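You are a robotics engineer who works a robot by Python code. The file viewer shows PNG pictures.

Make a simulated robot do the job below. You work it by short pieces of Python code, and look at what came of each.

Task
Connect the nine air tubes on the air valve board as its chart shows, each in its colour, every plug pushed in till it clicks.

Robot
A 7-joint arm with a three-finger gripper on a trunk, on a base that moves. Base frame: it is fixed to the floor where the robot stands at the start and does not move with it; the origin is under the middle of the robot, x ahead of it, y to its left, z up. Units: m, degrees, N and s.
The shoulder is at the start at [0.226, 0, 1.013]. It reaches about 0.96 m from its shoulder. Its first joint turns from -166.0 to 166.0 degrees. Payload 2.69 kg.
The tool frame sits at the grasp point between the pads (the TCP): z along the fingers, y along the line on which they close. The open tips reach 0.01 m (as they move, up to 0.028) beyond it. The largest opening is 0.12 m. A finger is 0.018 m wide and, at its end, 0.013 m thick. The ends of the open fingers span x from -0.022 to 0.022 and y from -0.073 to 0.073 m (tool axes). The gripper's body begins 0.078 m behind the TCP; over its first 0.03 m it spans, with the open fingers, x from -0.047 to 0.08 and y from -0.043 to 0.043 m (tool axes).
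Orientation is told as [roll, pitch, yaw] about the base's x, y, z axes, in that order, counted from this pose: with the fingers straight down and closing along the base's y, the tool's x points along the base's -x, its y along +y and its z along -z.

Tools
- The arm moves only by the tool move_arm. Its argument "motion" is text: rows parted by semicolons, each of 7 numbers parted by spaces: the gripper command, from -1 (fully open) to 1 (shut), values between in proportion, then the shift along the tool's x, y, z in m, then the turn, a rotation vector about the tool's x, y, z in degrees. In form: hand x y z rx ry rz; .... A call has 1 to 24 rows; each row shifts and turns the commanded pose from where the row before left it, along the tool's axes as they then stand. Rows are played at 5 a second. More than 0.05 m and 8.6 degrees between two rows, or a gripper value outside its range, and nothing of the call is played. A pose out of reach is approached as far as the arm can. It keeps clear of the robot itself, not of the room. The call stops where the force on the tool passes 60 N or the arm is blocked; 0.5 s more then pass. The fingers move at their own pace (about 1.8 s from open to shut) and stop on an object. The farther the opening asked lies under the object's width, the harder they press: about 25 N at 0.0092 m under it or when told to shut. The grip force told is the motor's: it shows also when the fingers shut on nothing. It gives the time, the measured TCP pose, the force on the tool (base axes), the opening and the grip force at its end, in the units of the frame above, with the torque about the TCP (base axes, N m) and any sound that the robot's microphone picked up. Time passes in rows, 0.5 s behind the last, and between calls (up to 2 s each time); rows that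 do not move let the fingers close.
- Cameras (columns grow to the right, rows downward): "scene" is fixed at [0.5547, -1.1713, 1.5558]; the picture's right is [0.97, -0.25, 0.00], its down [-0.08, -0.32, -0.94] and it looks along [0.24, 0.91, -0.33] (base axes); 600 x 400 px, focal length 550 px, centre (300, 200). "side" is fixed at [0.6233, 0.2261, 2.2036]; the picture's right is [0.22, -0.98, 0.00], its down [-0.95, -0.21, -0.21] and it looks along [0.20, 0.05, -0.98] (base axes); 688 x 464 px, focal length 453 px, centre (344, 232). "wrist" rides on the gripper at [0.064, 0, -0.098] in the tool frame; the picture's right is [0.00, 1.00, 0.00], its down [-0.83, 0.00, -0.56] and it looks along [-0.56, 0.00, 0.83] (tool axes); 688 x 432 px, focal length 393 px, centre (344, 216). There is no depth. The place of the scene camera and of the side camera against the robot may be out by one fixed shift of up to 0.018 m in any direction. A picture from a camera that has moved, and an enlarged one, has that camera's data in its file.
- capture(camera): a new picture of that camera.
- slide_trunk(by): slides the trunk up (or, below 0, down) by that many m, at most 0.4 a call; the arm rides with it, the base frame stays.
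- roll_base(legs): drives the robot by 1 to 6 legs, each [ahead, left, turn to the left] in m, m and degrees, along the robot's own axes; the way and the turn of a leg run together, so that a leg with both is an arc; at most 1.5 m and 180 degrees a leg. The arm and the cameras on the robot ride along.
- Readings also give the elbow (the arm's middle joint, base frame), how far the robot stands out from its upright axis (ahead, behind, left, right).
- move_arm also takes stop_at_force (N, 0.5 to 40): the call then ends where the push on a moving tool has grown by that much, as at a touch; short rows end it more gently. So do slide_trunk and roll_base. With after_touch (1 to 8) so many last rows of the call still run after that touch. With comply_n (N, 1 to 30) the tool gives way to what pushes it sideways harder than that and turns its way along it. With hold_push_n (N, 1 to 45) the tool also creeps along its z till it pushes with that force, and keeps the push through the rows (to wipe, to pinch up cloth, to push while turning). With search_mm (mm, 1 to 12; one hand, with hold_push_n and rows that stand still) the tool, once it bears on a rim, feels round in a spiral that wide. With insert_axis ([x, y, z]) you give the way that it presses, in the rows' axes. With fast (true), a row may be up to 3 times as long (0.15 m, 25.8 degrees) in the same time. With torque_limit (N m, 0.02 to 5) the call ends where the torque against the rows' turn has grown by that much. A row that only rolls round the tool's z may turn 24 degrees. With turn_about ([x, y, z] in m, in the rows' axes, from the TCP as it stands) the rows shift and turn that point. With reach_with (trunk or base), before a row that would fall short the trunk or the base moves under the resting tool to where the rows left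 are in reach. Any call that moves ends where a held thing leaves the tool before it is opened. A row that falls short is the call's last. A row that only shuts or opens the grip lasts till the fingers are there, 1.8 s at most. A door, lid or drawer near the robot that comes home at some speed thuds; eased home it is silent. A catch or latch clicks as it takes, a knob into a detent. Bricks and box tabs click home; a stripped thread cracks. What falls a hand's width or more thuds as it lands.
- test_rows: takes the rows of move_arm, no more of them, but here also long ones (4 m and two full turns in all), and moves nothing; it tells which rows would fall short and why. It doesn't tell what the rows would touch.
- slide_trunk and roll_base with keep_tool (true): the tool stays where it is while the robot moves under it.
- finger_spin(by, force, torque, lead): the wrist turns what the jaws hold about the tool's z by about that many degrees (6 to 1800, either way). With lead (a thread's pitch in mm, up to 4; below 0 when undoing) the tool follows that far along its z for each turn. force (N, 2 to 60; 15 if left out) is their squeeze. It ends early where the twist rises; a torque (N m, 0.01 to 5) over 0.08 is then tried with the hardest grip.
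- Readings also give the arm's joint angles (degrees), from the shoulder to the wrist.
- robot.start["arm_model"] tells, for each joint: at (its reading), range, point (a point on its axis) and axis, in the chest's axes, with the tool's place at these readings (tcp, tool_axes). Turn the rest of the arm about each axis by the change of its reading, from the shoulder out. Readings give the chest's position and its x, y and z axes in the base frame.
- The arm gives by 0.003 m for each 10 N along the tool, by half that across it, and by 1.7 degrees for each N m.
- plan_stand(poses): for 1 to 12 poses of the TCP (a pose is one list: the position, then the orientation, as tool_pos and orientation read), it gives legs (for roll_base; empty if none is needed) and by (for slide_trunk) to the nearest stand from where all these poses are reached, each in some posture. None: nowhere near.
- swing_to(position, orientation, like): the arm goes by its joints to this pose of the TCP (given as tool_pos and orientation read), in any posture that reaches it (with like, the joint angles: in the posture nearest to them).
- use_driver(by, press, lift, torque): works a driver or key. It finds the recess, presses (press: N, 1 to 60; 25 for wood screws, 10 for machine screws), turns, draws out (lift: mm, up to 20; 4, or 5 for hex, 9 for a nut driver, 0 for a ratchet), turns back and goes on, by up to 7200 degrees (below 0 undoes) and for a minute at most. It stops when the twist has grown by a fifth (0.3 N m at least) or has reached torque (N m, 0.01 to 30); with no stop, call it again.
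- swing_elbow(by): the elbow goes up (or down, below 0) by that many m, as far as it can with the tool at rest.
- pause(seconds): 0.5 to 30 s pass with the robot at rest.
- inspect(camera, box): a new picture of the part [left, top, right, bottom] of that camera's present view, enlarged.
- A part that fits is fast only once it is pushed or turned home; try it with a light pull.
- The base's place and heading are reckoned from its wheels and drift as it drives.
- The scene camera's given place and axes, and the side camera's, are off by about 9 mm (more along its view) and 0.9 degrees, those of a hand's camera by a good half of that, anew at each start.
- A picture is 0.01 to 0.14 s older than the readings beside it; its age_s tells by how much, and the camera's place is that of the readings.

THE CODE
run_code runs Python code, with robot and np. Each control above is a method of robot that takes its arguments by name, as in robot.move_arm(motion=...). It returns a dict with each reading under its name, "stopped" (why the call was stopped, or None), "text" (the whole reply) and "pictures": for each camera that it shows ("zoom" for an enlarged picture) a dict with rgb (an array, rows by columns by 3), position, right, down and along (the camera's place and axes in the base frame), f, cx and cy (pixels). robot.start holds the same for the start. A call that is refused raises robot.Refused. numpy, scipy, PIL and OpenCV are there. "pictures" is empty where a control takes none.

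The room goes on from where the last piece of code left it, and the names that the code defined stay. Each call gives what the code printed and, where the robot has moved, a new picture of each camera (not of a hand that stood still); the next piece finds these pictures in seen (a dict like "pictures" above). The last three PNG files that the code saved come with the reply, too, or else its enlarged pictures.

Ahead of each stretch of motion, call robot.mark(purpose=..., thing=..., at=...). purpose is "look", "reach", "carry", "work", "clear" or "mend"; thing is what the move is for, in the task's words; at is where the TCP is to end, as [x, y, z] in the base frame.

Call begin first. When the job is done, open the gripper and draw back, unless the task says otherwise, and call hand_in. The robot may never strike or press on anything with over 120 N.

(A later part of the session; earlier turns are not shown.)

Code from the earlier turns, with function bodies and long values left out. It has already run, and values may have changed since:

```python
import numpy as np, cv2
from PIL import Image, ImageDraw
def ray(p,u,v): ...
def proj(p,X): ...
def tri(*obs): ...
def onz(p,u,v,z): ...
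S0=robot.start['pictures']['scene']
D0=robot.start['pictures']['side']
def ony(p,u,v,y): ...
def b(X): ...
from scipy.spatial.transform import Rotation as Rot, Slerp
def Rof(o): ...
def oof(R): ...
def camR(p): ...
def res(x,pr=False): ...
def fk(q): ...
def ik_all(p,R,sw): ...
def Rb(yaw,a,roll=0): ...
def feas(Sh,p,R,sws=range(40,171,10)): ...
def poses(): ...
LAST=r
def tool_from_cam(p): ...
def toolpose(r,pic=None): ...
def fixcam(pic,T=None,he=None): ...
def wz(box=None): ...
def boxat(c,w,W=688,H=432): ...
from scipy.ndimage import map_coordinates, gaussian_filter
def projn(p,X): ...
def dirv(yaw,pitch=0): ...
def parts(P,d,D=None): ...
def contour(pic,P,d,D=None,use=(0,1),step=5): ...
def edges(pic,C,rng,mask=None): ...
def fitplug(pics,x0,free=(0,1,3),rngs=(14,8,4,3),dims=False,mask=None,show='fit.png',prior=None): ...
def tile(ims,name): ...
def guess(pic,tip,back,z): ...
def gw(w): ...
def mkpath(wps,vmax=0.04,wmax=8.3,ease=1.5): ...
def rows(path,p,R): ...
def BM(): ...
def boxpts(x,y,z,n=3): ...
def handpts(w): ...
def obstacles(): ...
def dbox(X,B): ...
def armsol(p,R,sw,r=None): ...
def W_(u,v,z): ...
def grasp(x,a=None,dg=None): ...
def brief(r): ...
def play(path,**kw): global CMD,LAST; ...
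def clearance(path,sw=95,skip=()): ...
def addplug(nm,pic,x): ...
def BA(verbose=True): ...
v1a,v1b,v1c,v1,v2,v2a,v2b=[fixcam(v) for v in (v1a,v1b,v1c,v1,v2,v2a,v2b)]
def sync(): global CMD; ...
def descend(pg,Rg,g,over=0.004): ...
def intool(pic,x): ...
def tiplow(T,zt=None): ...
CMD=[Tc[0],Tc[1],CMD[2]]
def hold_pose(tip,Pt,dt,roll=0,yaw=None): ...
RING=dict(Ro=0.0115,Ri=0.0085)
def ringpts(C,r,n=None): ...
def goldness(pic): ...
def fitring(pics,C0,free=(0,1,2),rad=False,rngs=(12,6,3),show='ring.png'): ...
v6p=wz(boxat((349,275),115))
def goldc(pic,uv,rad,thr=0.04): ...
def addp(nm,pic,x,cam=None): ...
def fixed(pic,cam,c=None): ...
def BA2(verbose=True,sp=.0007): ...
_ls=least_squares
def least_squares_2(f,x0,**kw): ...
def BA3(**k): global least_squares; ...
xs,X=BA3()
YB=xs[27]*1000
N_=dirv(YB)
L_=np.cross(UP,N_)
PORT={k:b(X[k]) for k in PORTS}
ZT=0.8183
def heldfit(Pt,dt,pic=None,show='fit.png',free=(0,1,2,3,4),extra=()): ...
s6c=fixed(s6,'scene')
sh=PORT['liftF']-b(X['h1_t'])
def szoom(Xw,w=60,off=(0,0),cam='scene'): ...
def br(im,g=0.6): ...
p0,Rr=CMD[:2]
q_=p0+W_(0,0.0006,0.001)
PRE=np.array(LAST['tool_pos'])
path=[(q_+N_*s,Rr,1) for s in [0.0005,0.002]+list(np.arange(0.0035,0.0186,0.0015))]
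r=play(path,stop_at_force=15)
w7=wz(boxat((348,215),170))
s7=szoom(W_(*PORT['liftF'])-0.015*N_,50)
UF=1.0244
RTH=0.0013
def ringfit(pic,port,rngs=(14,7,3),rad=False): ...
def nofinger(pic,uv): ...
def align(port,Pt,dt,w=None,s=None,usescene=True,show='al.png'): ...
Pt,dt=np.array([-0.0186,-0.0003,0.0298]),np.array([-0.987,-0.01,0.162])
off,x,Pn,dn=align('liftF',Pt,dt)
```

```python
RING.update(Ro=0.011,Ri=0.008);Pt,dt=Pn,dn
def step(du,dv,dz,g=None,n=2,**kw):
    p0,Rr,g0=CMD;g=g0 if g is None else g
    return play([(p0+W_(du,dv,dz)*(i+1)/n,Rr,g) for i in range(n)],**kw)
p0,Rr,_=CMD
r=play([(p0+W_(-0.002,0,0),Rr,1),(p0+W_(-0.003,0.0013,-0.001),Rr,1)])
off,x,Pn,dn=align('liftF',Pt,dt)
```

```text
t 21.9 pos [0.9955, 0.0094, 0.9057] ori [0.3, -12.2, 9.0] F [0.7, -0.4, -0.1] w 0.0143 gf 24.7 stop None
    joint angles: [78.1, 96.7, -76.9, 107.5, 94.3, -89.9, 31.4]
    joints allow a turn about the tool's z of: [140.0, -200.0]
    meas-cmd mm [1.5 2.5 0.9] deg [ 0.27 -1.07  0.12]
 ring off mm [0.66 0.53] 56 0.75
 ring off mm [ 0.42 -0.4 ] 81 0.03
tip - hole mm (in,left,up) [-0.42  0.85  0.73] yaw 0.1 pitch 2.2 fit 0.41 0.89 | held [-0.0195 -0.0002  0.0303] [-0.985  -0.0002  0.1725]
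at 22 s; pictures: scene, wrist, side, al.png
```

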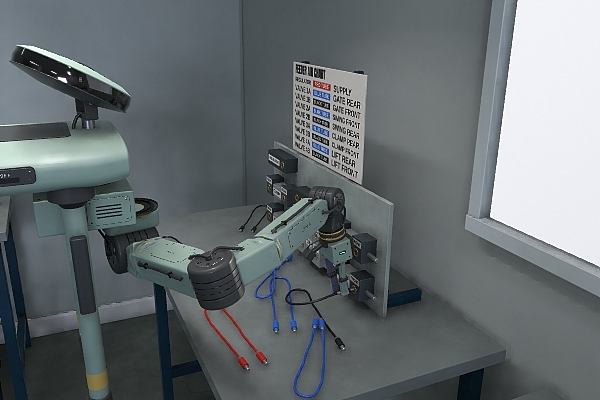

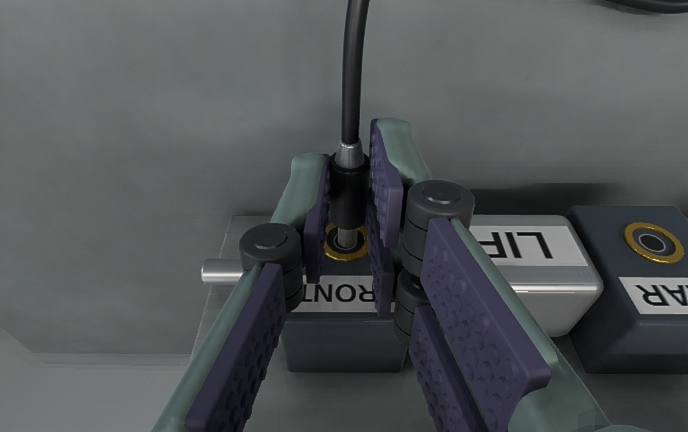

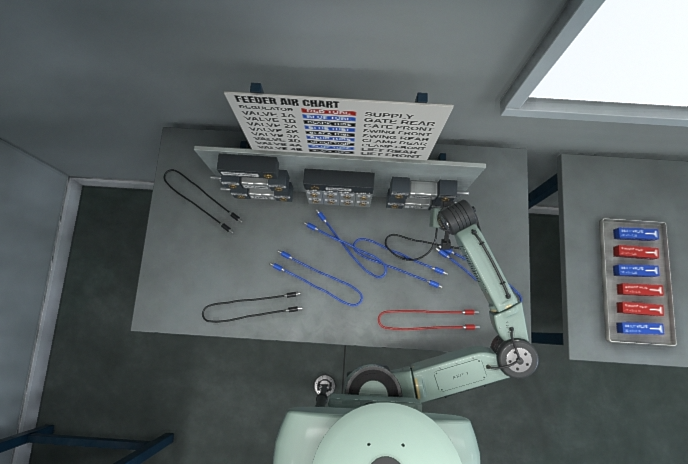

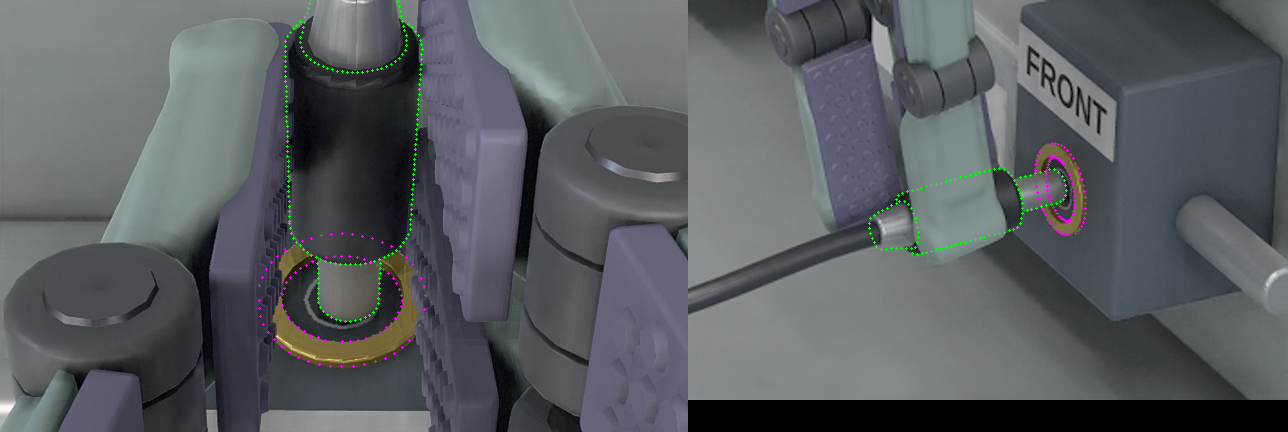

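```python
Pt,dt=Pn,dn
r=step(-0.0003,-0.0008,-0.0008,n=1)
off,x,Pn,dn=align('liftF',Pt,dt)
```

```text
t 22.3 pos [0.9963, 0.0091, 0.9034] ori [0.3, -12.1, 9.0] F [-0.5, -0.3, -0.2] w 0.0143 gf 25.2 stop None
    joint angles: [78.2, 96.6, -77.0, 107.5, 94.2, -89.8, 31.3]
    joints allow a turn about the tool's z of: [140.0, -200.0]
    meas-cmd mm [ 2.4  3.  -0.6] deg [ 0.25 -0.97  0.12]
 ring off mm [0.5  0.39] 62 0.59
 ring off mm [ 0.42 -0.41] 81 0.09
tip - hole mm (in,left,up) [-0.84 -0.07 -0.32] yaw 0.1 pitch 2.1 fit 0.4 0.93 | held [-0.0193 -0.0002  0.03  ] [-0.9847 -0.0001  0.1743]
at 22 s; pictures: scene, wrist, side, al.png
```

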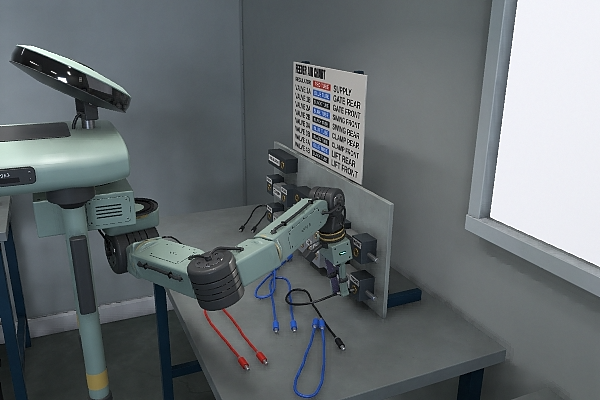

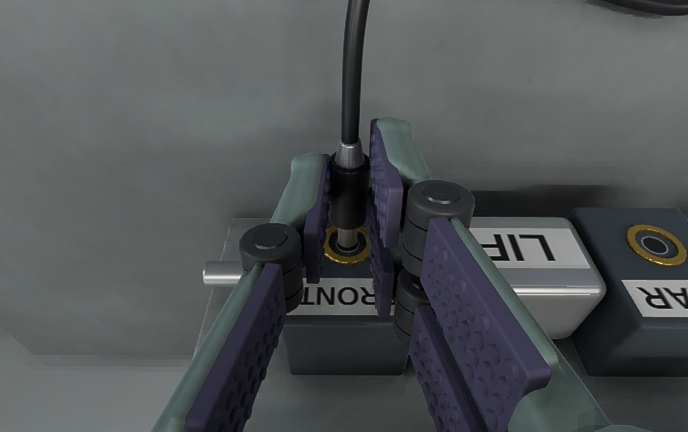

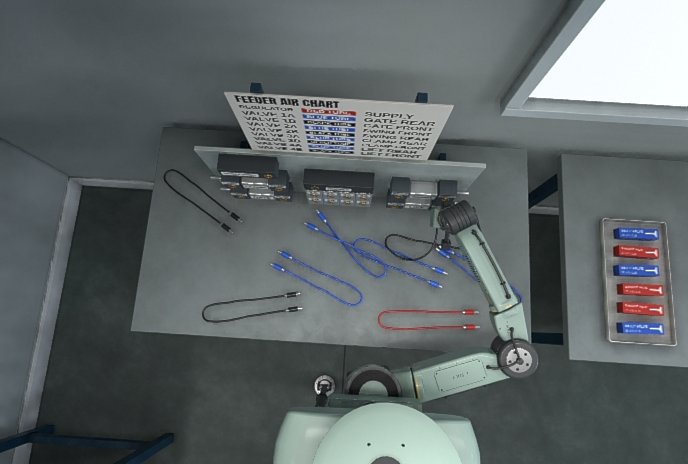

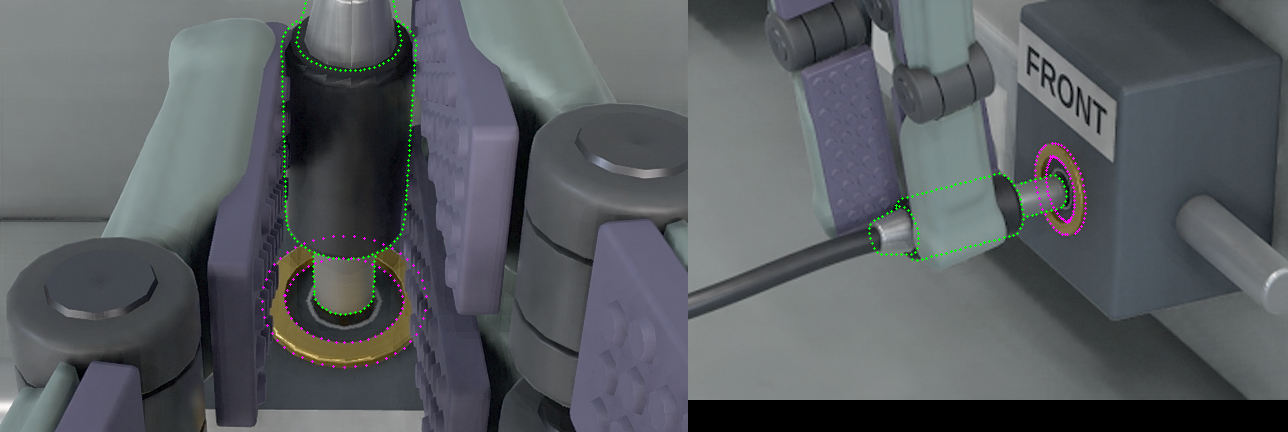

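```python
sync();Pt,dt=Pn,dn
p0,Rr=CMD[:2];q_=p0+W_(0,0.0001,0.0002);PRE=p0.copy()
path=[(q_+N_*s,Rr,1) for s in [0.0005]+list(np.arange(0.002,0.0215,0.0015))]
r=play(path,stop_at_force=12);print(b(CMD[0]-PRE),r['ft_torque'])
w7=wz(boxat((348,205),170));s7=szoom(W_(*PORT['liftF'])-0.015*N_,50)
tile([br(w7['rgb'],.7),br(s7['rgb'])],'a.png')
```

```text
t 25.2 pos [1.0054, 0.0092, 0.9041] ori [0.1, -11.6, 9.1] F [-1.6, 0.1, 1.5] w 0.0143 gf 24.8 stop stopped in row 12: the force on the tool changed by as much as was asked; the commanded pose now lies on the row's line, as far along as the tool got
    joint angles: [76.3, 96.7, -77.2, 105.0, 94.1, -90.5, 30.4]
    joints allow a turn about the tool's z of: [140.0, -200.0]
    stopped in row 12: the force on the tool changed by as much as was asked; the commanded pose now lies on the row's line, as far along as the tool got
[ 0.0099 -0.0011  0.001 ] [-0.04, 0.03, 0.03]
at 25 s; pictures: scene, wrist, side, a.png
```

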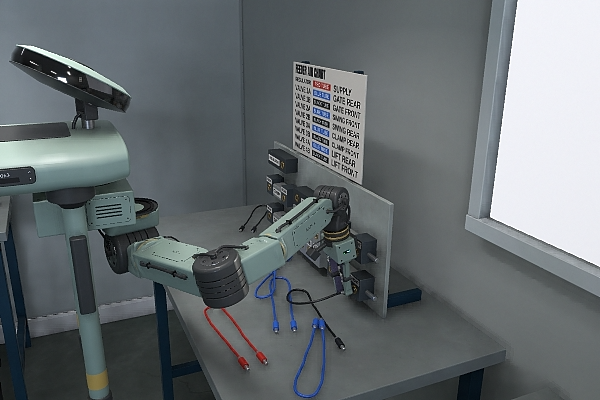

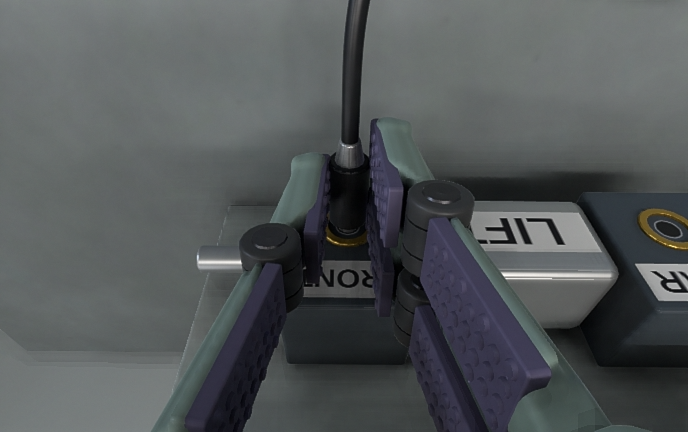

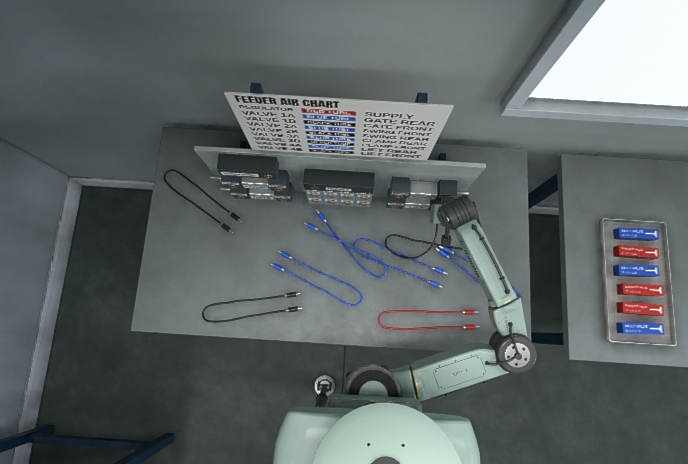

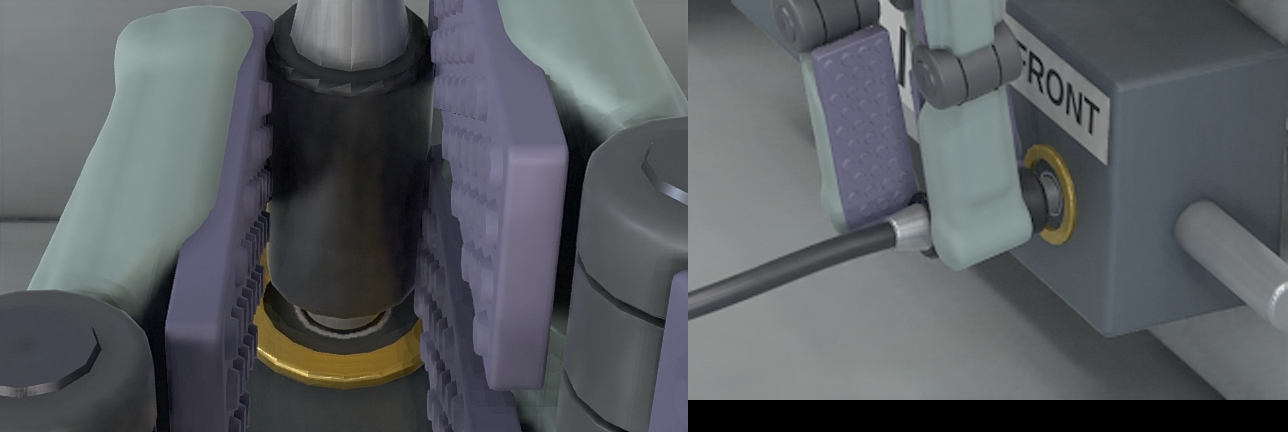

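```python
p0,Rr=CMD[:2]
path=[(p0+N_*s,Rr,1) for s in (0.002,0.004,0.006,0.008,0.008,0.008)]
r=play(path);print(r['ft_torque'])
off,x,Pn,dn=align('liftF',Pt,dt)
s8=szoom(W_(UF,-0.148,0.985),70);Image.fromarray(br(s8['rgb'])).save('s.png')
```

```text
t 26.5 pos [1.0076, 0.0093, 0.9051] ori [0.4, -12.0, 9.2] F [-19.4, -2.4, -1.1] w 0.0143 gf 24.5 stop None
    mean force: [-19.49, -2.1, -1.12]
    joint angles: [76.1, 96.3, -77.1, 104.6, 93.8, -90.3, 30.3]
    joints allow a turn about the tool's z of: [140.0, -200.0]
    meas-cmd mm [-5.7 -1.2  1. ] deg [ 0.35 -0.35  0.16]
[0.14, -0.28, -0.01]
 ring off mm [0.12 0.62] 29 0.5
 ring off mm [ 0.47 -0.37] 61 0.5
tip - hole mm (in,left,up) [12.2   0.12 -0.36] yaw 0.7 pitch 0.6 fit 0.79 0.8 | held [-0.0198 -0.0001  0.0306] [-0.9801  0.0078  0.1985]
at 27 s; pictures: scene, wrist, side, al.png, s.png
```

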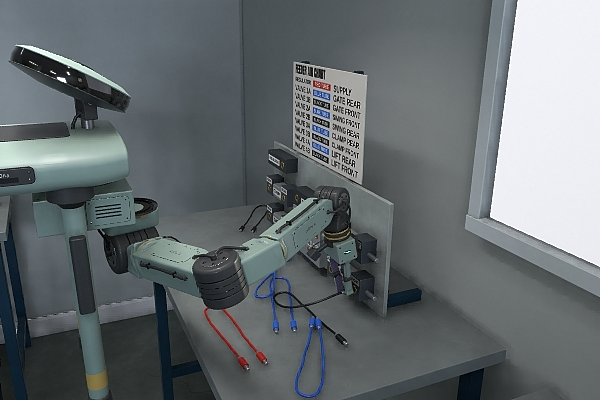

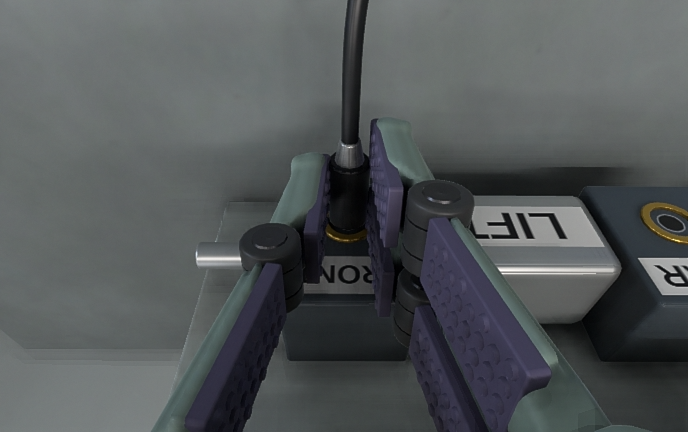

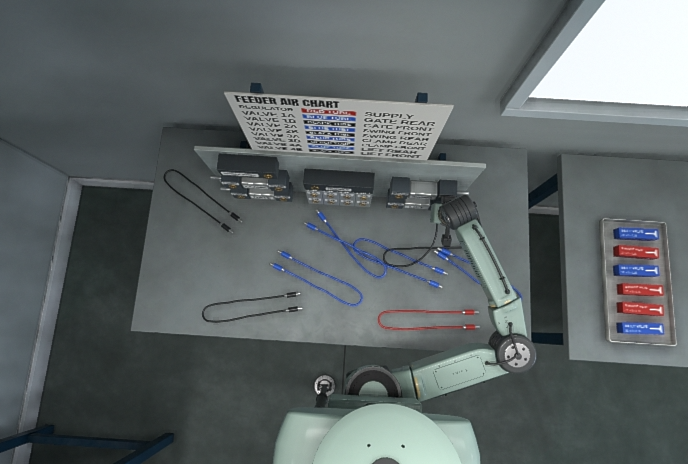

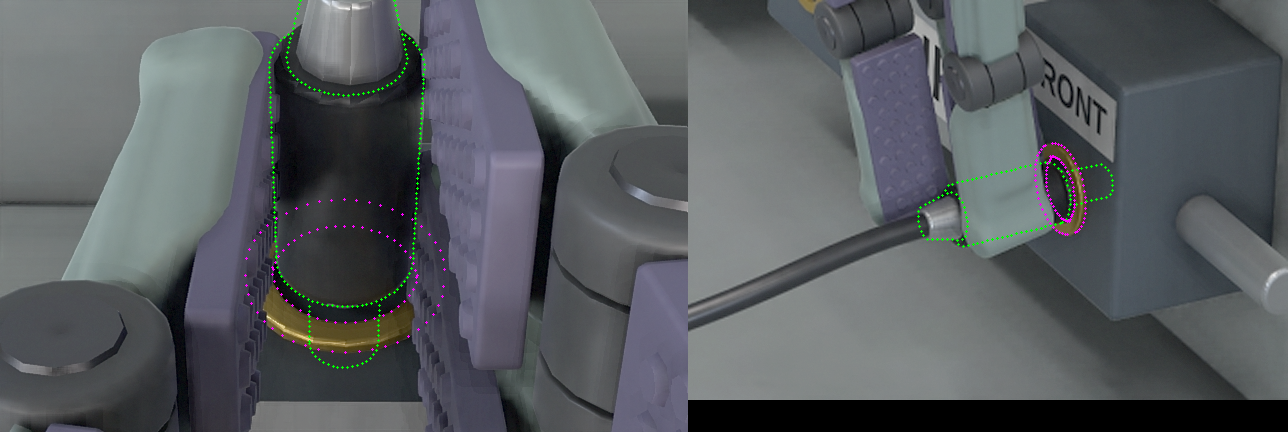

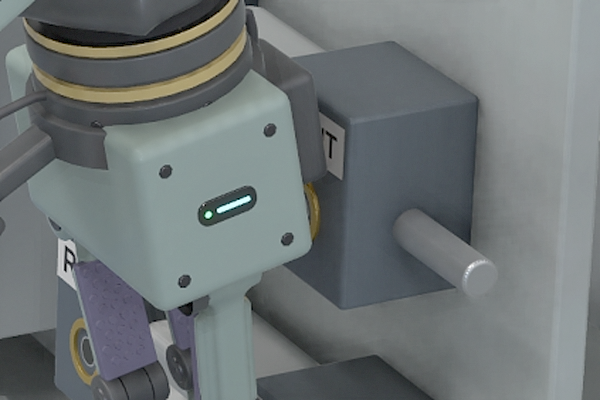

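```python
robot.mark(purpose='mend',thing='grip black plug farther back in LIFT FRONT',at=list(map(float,CMD[0]-0.009*N_)))
p0,Rr=CMD[:2]
r=play([(p0-N_*0.003,Rr,1),(p0-N_*0.0058,Rr,1),(p0-N_*0.0058,Rr,gw(0.021))])
off,x,Pn,dn=align('liftF',Pn,dn)
```

```text
t 28.4 pos [1.0076, 0.0093, 0.905] ori [0.3, -12.1, 9.1] F [-4.1, -1.7, -0.8] w 0.0213 gf 0.1 stop None
    joint angles: [76.2, 96.3, -77.0, 104.9, 93.6, -90.3, 30.4]
    joints allow a turn about the tool's z of: [140.0, -200.0]
    meas-cmd mm [ 0.  -0.2  0.9] deg [ 0.27 -0.46  0.04]
 ring off mm [0.05 0.08] 62 0.69
 ring off mm [ 0.35 -0.32] 56 0.44
tip - hole mm (in,left,up) [12.87  0.09 -0.62] yaw -0.1 pitch 1.6 fit 0.62 0.76 | held [-0.0207  0.      0.0316] [-0.9833 -0.0057  0.1817]
at 28 s; pictures: scene, wrist, side, al.png
```

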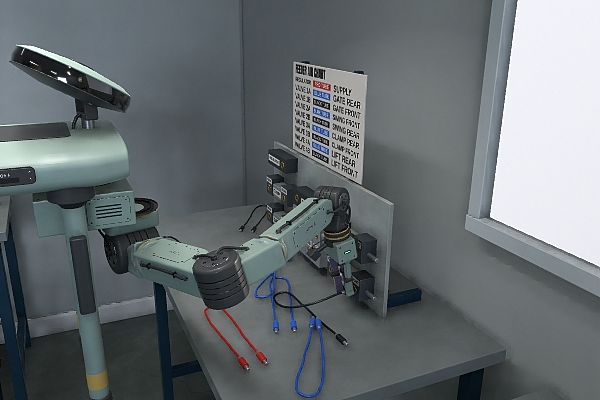

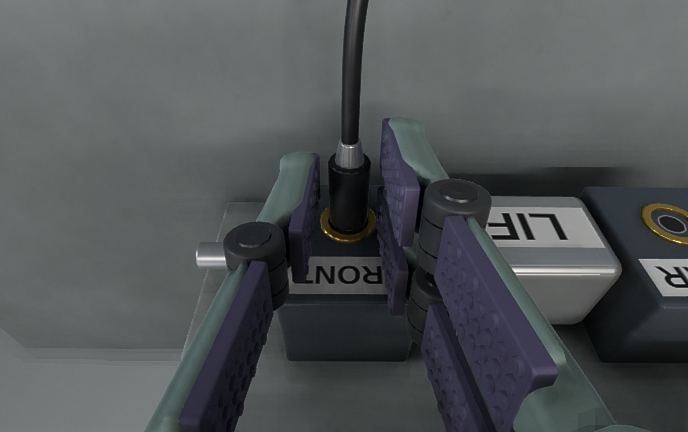

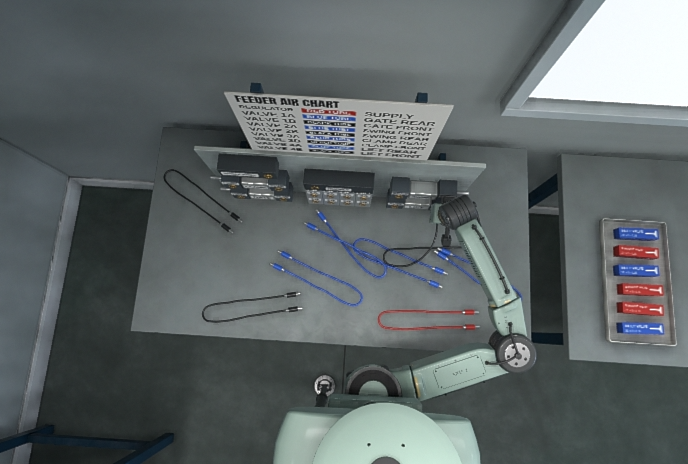

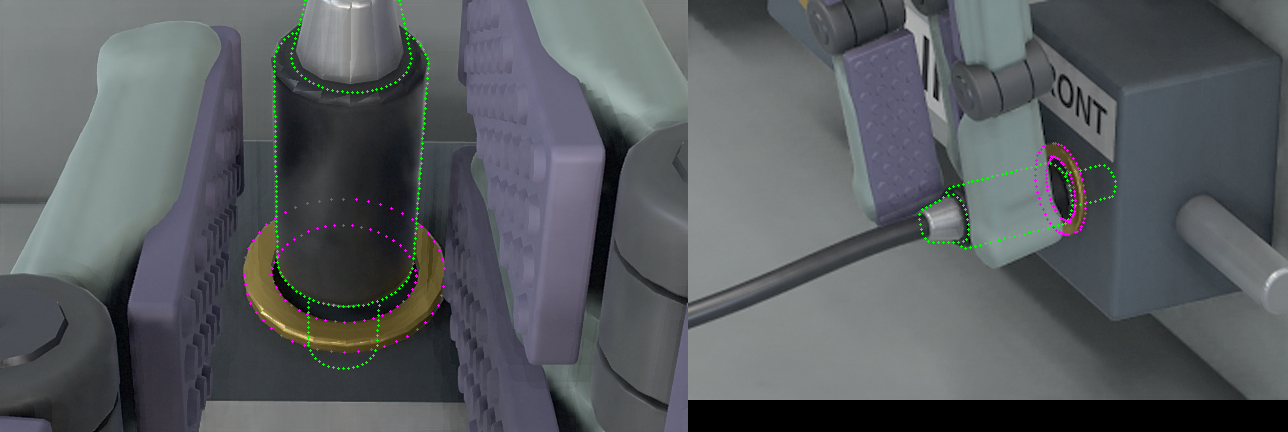

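```python
p0,Rr=CMD[:2]
G=p0+Rr@np.array([0,0,0.027]);R2=Rot.from_rotvec(-np.radians(2)*L_).as_matrix()@Rr
p2=G-R2@np.array([0,0,0.027])+W_(-0.0052,0.0003,-0.0025);g=gw(0.021)
r=play([((p0+p2)/2,Slerp([0,1],Rot.from_matrix([Rr,R2]))(.5).as_matrix(),g),(p2,R2,g),(p2,R2,1)])
off,x,Pn,dn=align('liftF',np.array([-0.024,0,0.030]),np.array([-0.975,0,0.22]))
robot.mark(purpose='work',thing='push black plug home in LIFT FRONT',at=list(map(float,p2+0.002*N_)))
r=play([(p2+N_*s,R2,1) for s in (0.0015,0.003,0.0045,0.006,0.0075,0.009,0.009)]);print(r['text'])
off,x,Pn,dn=align('liftF',Pn,dn,show='al2.png')
```

```text
t 30.3 pos [1.0016, 0.0096, 0.9018] ori [0.5, -13.9, 9.1] F [0.3, -0.6, -0.2] w 0.0142 gf 24.9 stop None
    joint angles: [78.1, 95.3, -76.6, 107.7, 92.3, -89.0, 31.2]
    joints allow a turn about the tool's z of: [140.0, -200.0]
    meas-cmd mm [0.1 0.7 0.4] deg [ 0.43 -0.23  0.1 ]
 ring off mm [ 0.17 -0.57] 36 0.67
 ring off mm [ 0.41 -0.44] 64 0.49
tip - hole mm (in,left,up) [11.73 -0.16 -0.7 ] yaw -0.1 pitch -1.8 fit 0.55 0.77 | held [-0.0254 -0.0003  0.0303] [-0.9629 -0.0081  0.2696]
t 32.0 pos [1.0036, 0.0096, 0.9015] ori [0.3, -12.8, 9.3] F [-19.1, -2.7, 0.4] w 0.0145 gf 24.7 stop None
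    joint angles: [76.9, 95.6, -76.8, 106.1, 92.9, -90.1, 30.7]
    joints allow a turn about the tool's z of: [140.0, -200.0]
    heard: snap
    meas-cmd mm [-6.8 -0.7  0.1] deg [0.07 0.82 0.25]
t: 32.0
tool_pos: [1.0036, 0.0096, 0.9015]
orientation: [0.3, -12.8, 9.3]
contact_force: [-19.1, -2.7, 0.4]
ft_torque: [-0.08, 0.41, 0.08]
width: 0.0145
gripper_force: 24.7
joint angles: [76.9, 95.6, -76.8, 106.1, 92.9, -90.1, 30.7]
elbow: [0.6647, -0.2041, 1.0555]
joints allow a turn about the tool's z of: [140.0, -200.0]
trunk travel left (down, up): [-0.591, 0.023]
robot x, y, heading: [0.2732, 0.0725, 9.9]
stands out: [0.74, 0.306, 0.306, 0.406]
chest position: [0.3946, 0.0961, 1.0134]
chest axes: [[0.9854, 0.1703, 0.0013], [-0.1703, 0.9854, 0.0], [-0.0013, -0.0002, 1.0]]
heard: snap
 ring off mm [-0.02 -1.23] 34 0.54
 ring off mm [ 0.36 -0.41] 55 0.56
tip - hole mm (in,left,up) [14.17 -0.13  0.46] yaw -0.6 pitch 1.3 fit 0.65 0.7 | held [-0.026  -0.0004  0.0302] [-0.98   -0.0169  0.1985]
at 32 s; pictures: scene, wrist, side, al.png, al2.png
```

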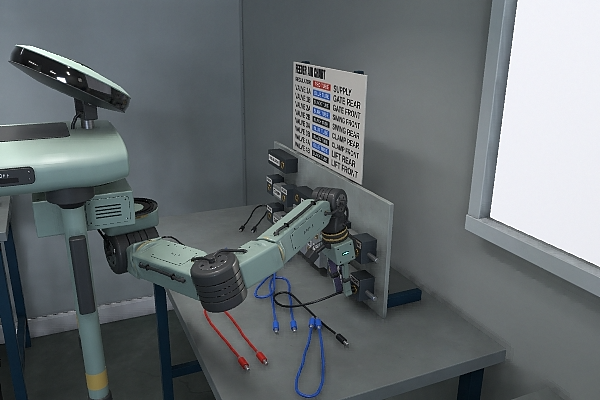

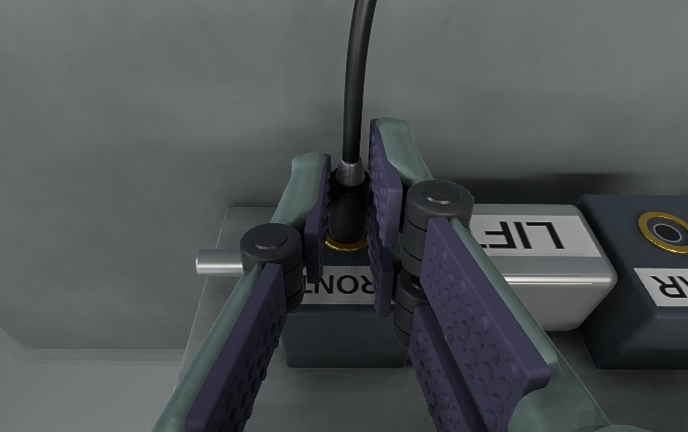

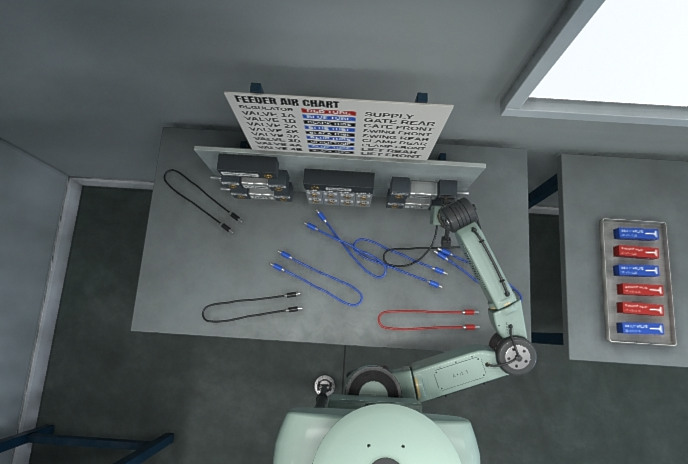

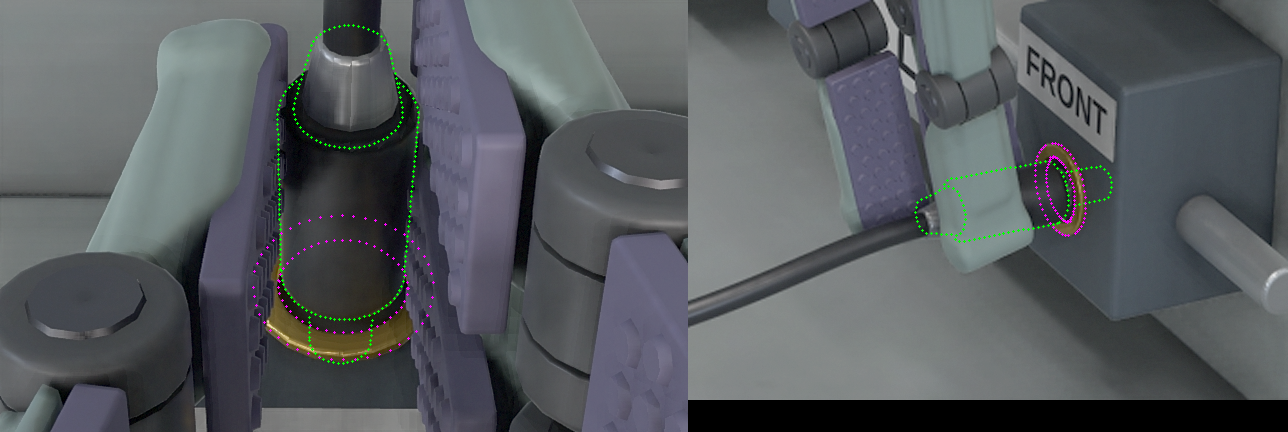

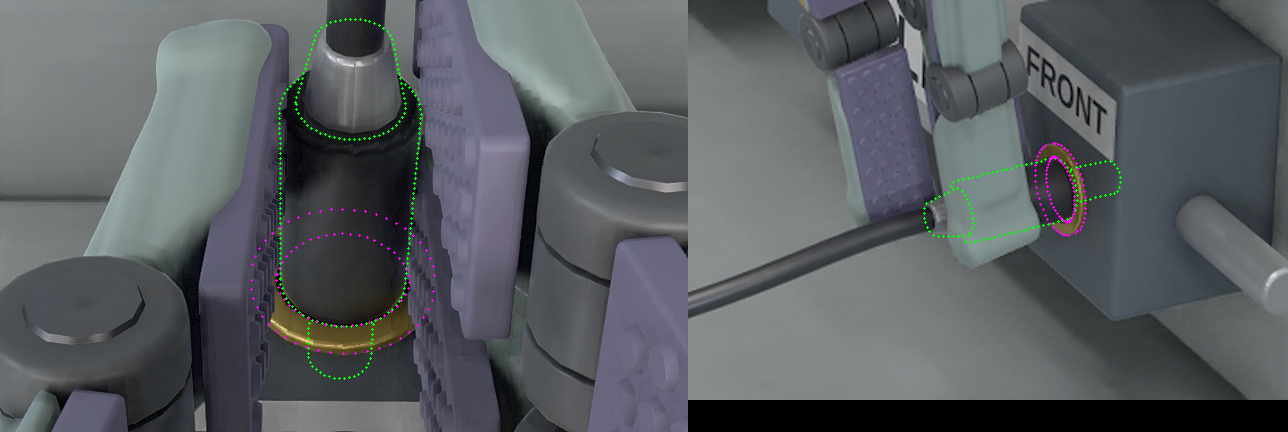

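```python
p0,Rr=CMD[:2]
r=play([(p0-N_*s,Rr,1) for s in (0.004,0.008,0.0098,0.0098,0.0098)]);print(r['ft_torque'])
sA=szoom(W_(0.92,-0.22,0.83),110);dA=szoom(W_(0.90,-0.12,0.83),130,cam='side')
tile([br(sA['rgb'],.75),br(dA['rgb'],.75)],'a.png')
```

```text
t 33.1 pos [1.0046, 0.0096, 0.9005] ori [0.3, -14.0, 9.1] F [6.2, -1.4, 0.0] w 0.0145 gf 24.9 stop None
    mean force: [5.04, -0.2, -0.06]
    joint angles: [77.9, 95.1, -76.4, 107.7, 92.0, -89.1, 31.3]
    joints allow a turn about the tool's z of: [140.0, -200.0]
    meas-cmd mm [ 3.9  0.8 -0.9] deg [ 0.26 -0.36  0.05]
[-0.06, -0.01, -0.02]
at 33 s; pictures: scene, wrist, side, a.png
```

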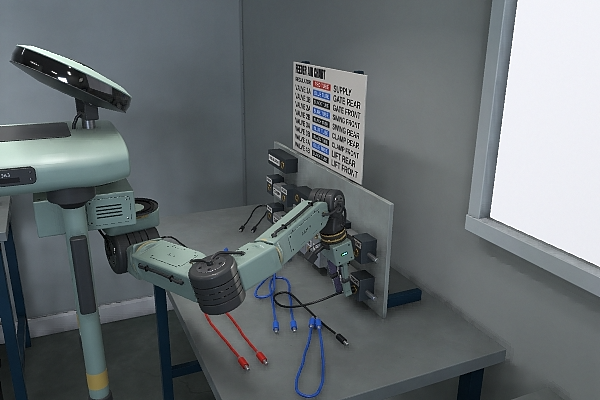

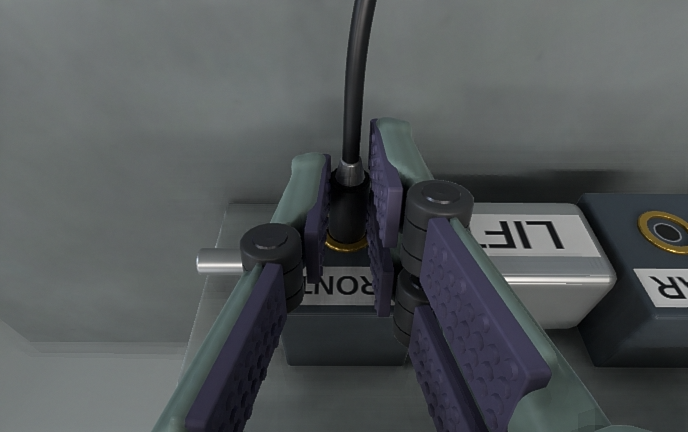

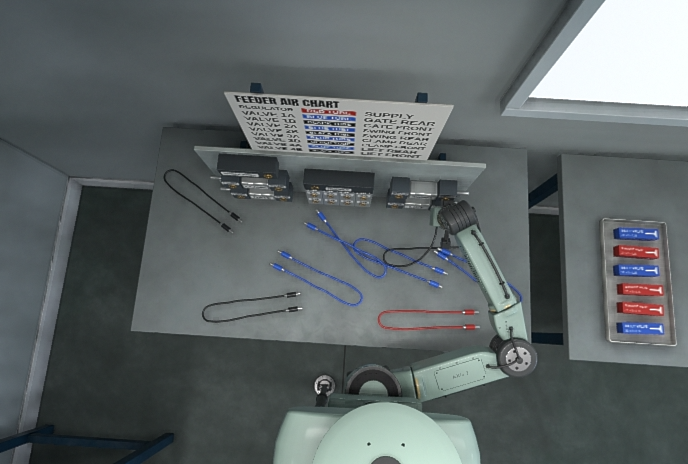

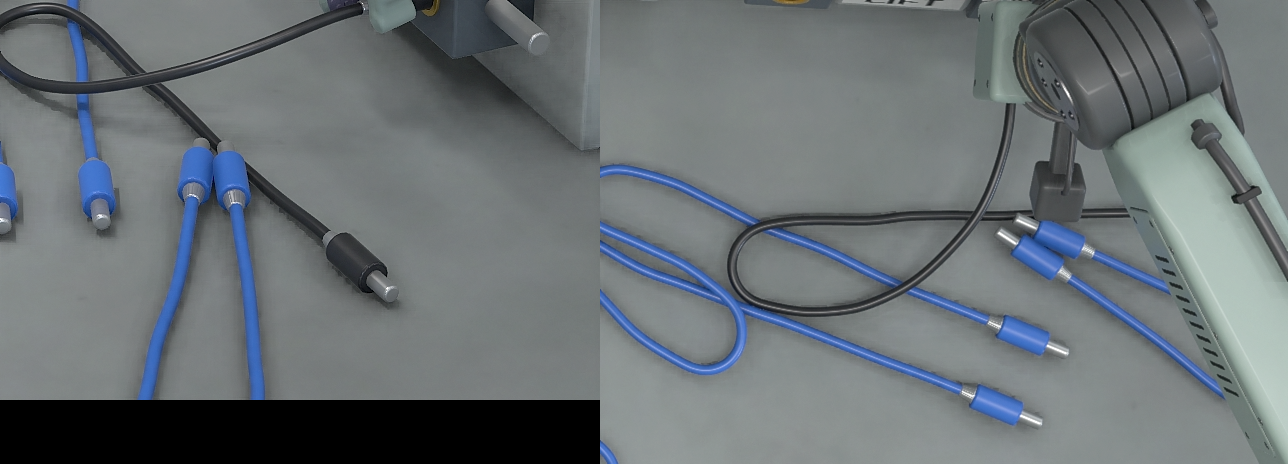

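```python
for uv in ((300,213),(340,212),(200,217),(500,213)): print(b(onz(dA,*uv,ZT+0.003)))
print('leg1',[b(onz(dA,*uv,z)).round(3) for uv,z in (((380,210),0.86),((330,275),0.845),((230,312),0.83),((130,265),0.828))])
print('plug',b(onz(sA,392,294,ZT+.0075)),b(onz(sA,330,238,ZT+.0075)))
def RB(yaw,a=0,roll=0): return Rot.from_euler('z',YB+yaw,degrees=True).as_matrix()@Rot.from_euler('x',roll,degrees=True).as_matrix()@Rof([0,-a,0])
Tp=onz(dA,300,213,ZT+0.003);print(b(Tp))
sync();p0,Rr=CMD[:2];g=gw(0.024)
robot.mark(purpose='clear',thing='black plug in LIFT FRONT',at=list(map(float,p0+W_(-0.02,0,0.04))))
play([(p0-0.001*N_,Rr,g)])
hov=Tp+[0,0,0.028+0.045]
robot.mark(purpose='mend',thing='draw the black tube free end out from under its own loop',at=list(map(float,Tp+[0,0,0.026])))
path=mkpath([tuple(CMD),(p0+W_(-0.018,0,0.035),Rr,g),(W_(0.94,-0.125,0.95),RB(-30,9),g),(hov+[0,0,0.025],RB(-80,2),gw(.02)),(hov,RB(-91,0),gw(.02))],vmax=0.03)
clearance(path);r=play(path)
```

```text
[ 0.9126 -0.0942  0.8213]
[ 0.9148 -0.1177  0.8213]
[ 0.9065 -0.0354  0.8213]
[ 0.9202 -0.212   0.8213]
leg1 [array([ 0.91 , -0.134,  0.86 ]), array([ 0.873, -0.109,  0.845]), array([ 0.85 , -0.054,  0.83 ]), array([0.874, 0.005, 0.828])]
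plug [ 0.9246 -0.2943  0.8258] [ 0.9208 -0.2451  0.8258]
[ 0.9126 -0.0942  0.8213]
t 34.0 pos [1.0009, 0.0089, 0.9021] ori [0.3, -14.1, 9.1] F [0.1, -0.6, -0.1] w 0.0239 gf 0.0 stop None
    joint angles: [78.4, 95.0, -76.3, 108.3, 91.9, -89.1, 31.5]
    joints allow a turn about the tool's z of: [140.0, -200.0]
    meas-cmd mm [-2.6 -0.5  1.9] deg [ 0.07 -0.06 -0.1 ]
clear {'fing': (0.008, 'cylRlo', 0), 'link': (0.027, 'cylRhi', 0), 'body': (0.028, 'cylRhi', 0), 'box': (0.01, 'cylRhi', 0), 'neck': (0.036, 'cylRhi', 0)}
q min [ 77. 102. -81. 108.  98. -97.  30.] max [ 82. 106. -74. 116. 106. -83. 131.]
t 37.2 pos [0.9138, 0.0507, 0.895] ori [-0.2, -0.3, -82.3] F [0.3, -0.2, -0.2] w 0.0203 gf 0.1 stop None
    joint angles: [78.9, 106.4, -82.0, 116.2, 108.1, -90.0, 130.4]
    joints allow a turn about the tool's z of: [40.0, -300.0]
    meas-cmd mm [-2.3  0.2  0.7] deg [-0.32  0.16 -0.35]
at 37 s; pictures: scene, wrist, side
```

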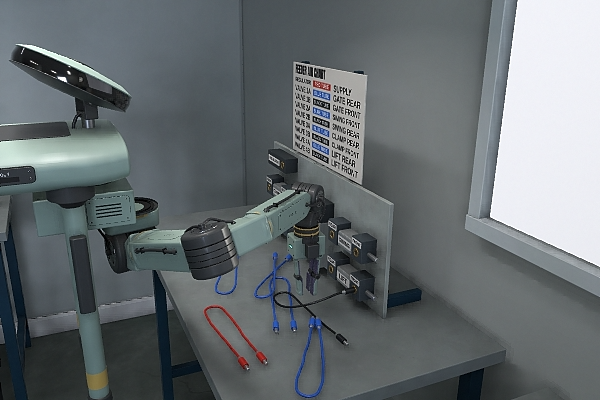

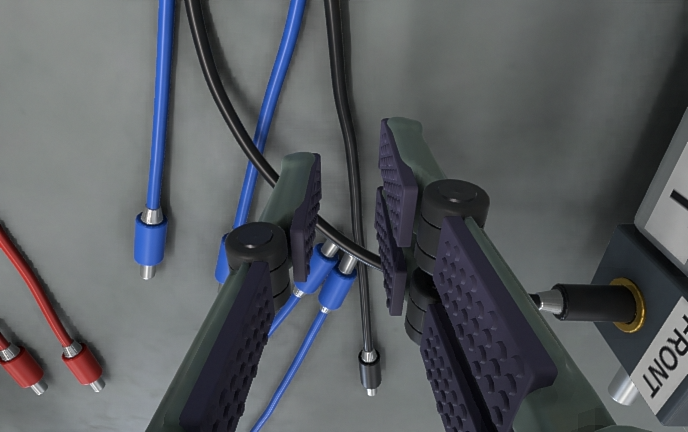

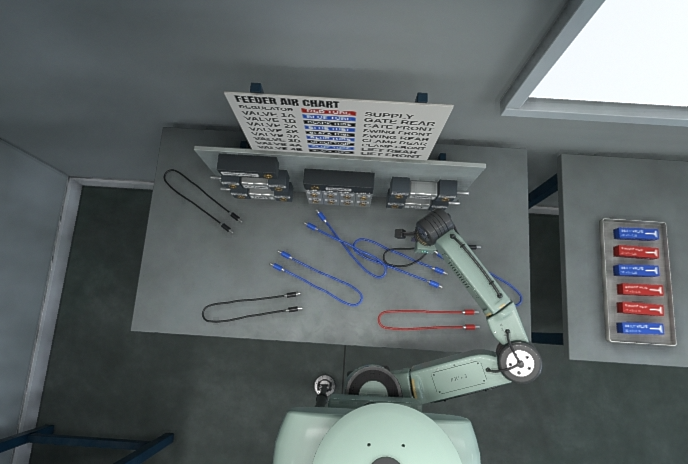

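```python
w=wz();CMD=[w['T'][0],w['T'][1],CMD[2]]
A,B=onz(w,346,120,ZT+.004),onz(w,355,190,ZT+.004);print(b(A),b(B))
t=(-0.092-b(A)[1])/(b(B)[1]-b(A)[1]);Tp=A+t*(B-A);yw=np.degrees(np.arctan2(*b(B-A)[1::-1]));print(b(Tp),yw)
Rg=RB(np.clip(yw,-93,-85),0);pg=np.r_[Tp[:2],ZT+0.029]
def touchdown(pg,Rg,g,first=0.003,over=0.004):
    play(mkpath([tuple(CMD),(pg+[0,0,0.02],Rg,g),(pg+[0,0,first+.001],Rg,g)],vmax=0.02,ease=1.5))
    return play([(pg+[0,0,z],Rg,g) for z in np.arange(first,-over-1e-6,-0.001)],stop_at_force=3.5)
r=touchdown(pg,Rg,gw(.02))
r=play([(CMD[0],CMD[1],1)])
```

```text
[ 0.9087 -0.0891  0.8223] [ 0.9129 -0.1254  0.8223]
[ 0.909  -0.092   0.8223] -83.3547761596383
t 38.4 pos [0.9117, 0.0519, 0.8527] ori [0.2, 0.1, -76.0] F [0.7, 0.2, -0.1] w 0.0203 gf 0.1 stop None
    joint angles: [78.7, 102.8, -86.3, 118.4, 103.2, -86.9, 125.6]
    joints allow a turn about the tool's z of: [50.0, -300.0]
    meas-cmd mm [-0.5 -0.2  1.4] deg [ 0.15 -0.17 -0.05]
t 40.5 pos [0.9104, 0.0518, 0.8487] ori [0.2, 0.1, -76.1] F [0.3, 0.6, 0.1] w 0.0203 gf 0.1 stop stopped in row 8: the force on the tool changed by as much as was asked; the commanded pose now lies on the row's line, as far along as the tool got
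    joint angles: [78.6, 102.4, -86.7, 118.6, 102.6, -86.7, 125.9]
    joints allow a turn about the tool's z of: [50.0, -300.0]
    stopped in row 8: the force on the tool changed by as much as was asked; the commanded pose now lies on the row's line, as far along as the tool got
t 41.2 pos [0.9104, 0.0518, 0.8487] ori [0.2, 0.1, -76.0] F [-0.4, 1.1, -0.2] w 0.0048 gf 24.9 stop None
    mean force: [-0.18, -0.15, 0.24]
    joint angles: [78.6, 102.4, -86.7, 118.6, 102.6, -86.7, 125.9]
    joints allow a turn about the tool's z of: [50.0, -300.0]
    meas-cmd mm [0. 0. 0.] deg [0.  0.  0.1]
at 41 s; pictures: scene, wrist, side
```

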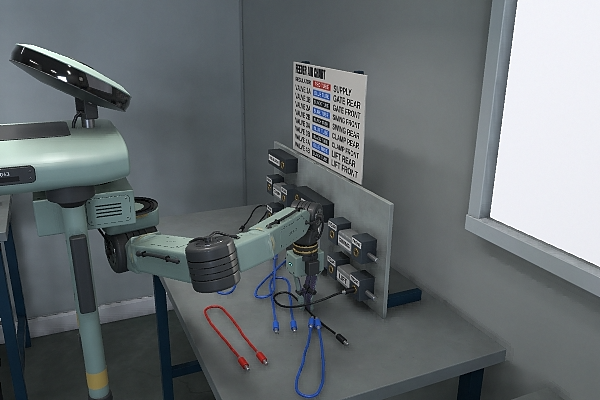

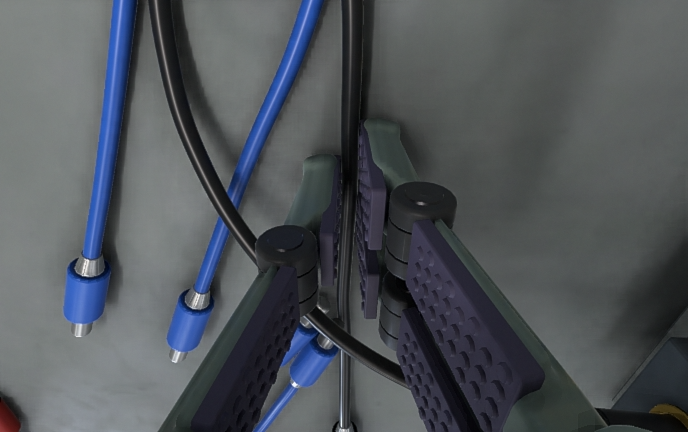

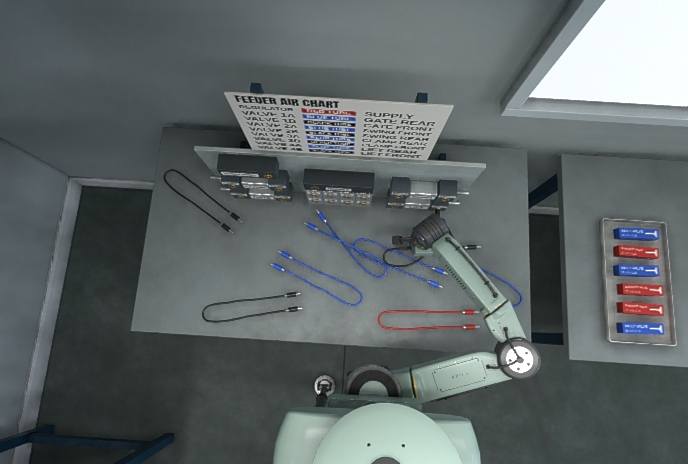

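```python
z=CMD[0][2]
wps=[tuple(CMD),(W_(0.915,-0.075,z+0.012),RB(-88),1),(W_(0.937,-0.01,z+0.02),RB(-92),1),(W_(0.925,0.06,z+0.02),RB(-72),1),(W_(0.865,0.105,z+0.012),RB(-45),1)]
robot.mark(purpose='mend',thing='draw the black tube free end out from under its own loop',at=list(map(float,wps[-1][0])))
path=mkpath(wps,vmax=0.022);clearance(path);r=play(path)
```

```text
clear {'link': (0.046, 'cylRlo', 5), 'body': (0.042, 'cylRhi', 5)}
q min [ 55.  99. -84. 116. 101. -92. 120.] max [ 78. 100. -81. 129. 103. -91. 144.]
t 44.5 pos [0.8394, 0.2399, 0.8612] ori [-0.1, 0.1, -36.2] F [1.4, -1.0, 0.8] w 0.0048 gf 25.2 stop None
    joint angles: [55.7, 102.7, -82.5, 128.3, 104.8, -87.9, 119.2]
    joints allow a turn about the tool's z of: [60.0, -290.0]
    meas-cmd mm [1.7 0.2 0.5] deg [-0.02  0.14 -0.25]
at 45 s; pictures: scene, wrist, side
```

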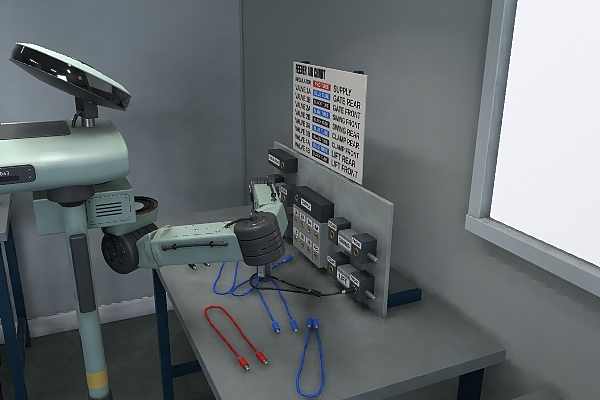

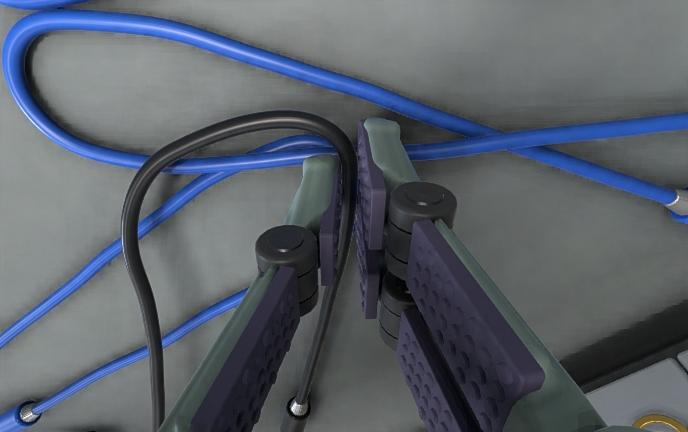

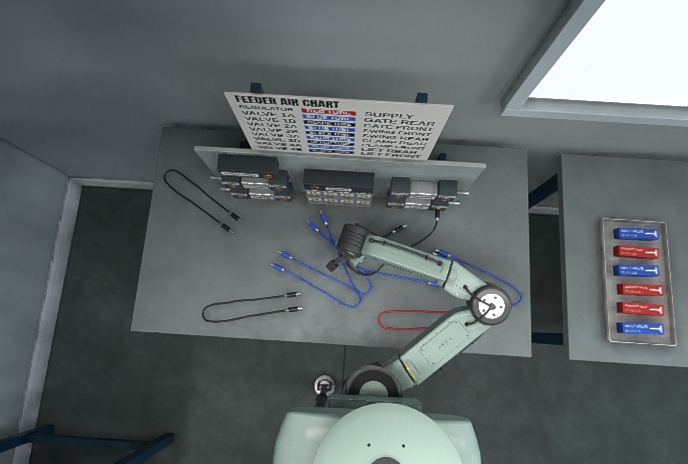

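```python
p0,Rr=CMD[:2];g=gw(.028)
robot.mark(purpose='clear',thing='black tube',at=list(map(float,p0+[0,0,0.04])))
r=play([(p0+[0,0,-0.003],Rr,g),(p0+[0,0,0.012],Rr,g),(p0+W_(0.008,-0.012,0.035),Rr,g),(p0+W_(0.02,-0.03,0.05),Rr,g)])
dA=szoom(W_(0.95,-0.04,0.83),110,cam='side');sA=szoom(W_(0.95,-0.04,0.83),90)
tile([br(dA['rgb'],.75),br(sA['rgb'],.75)],'a.png')
```

```text
t 45.8 pos [0.8652, 0.2132, 0.9126] ori [0.0, 0.4, -36.2] F [-0.2, -0.5, 0.5] w 0.0283 gf 0.1 stop None
    joint angles: [59.3, 104.8, -76.6, 122.8, 110.0, -92.8, 111.8]
    joints allow a turn about the tool's z of: [60.0, -290.0]
    meas-cmd mm [ 3.  -0.1  1.9] deg [ 0.24  0.32 -0.25]
at 46 s; pictures: scene, wrist, side, a.png
```

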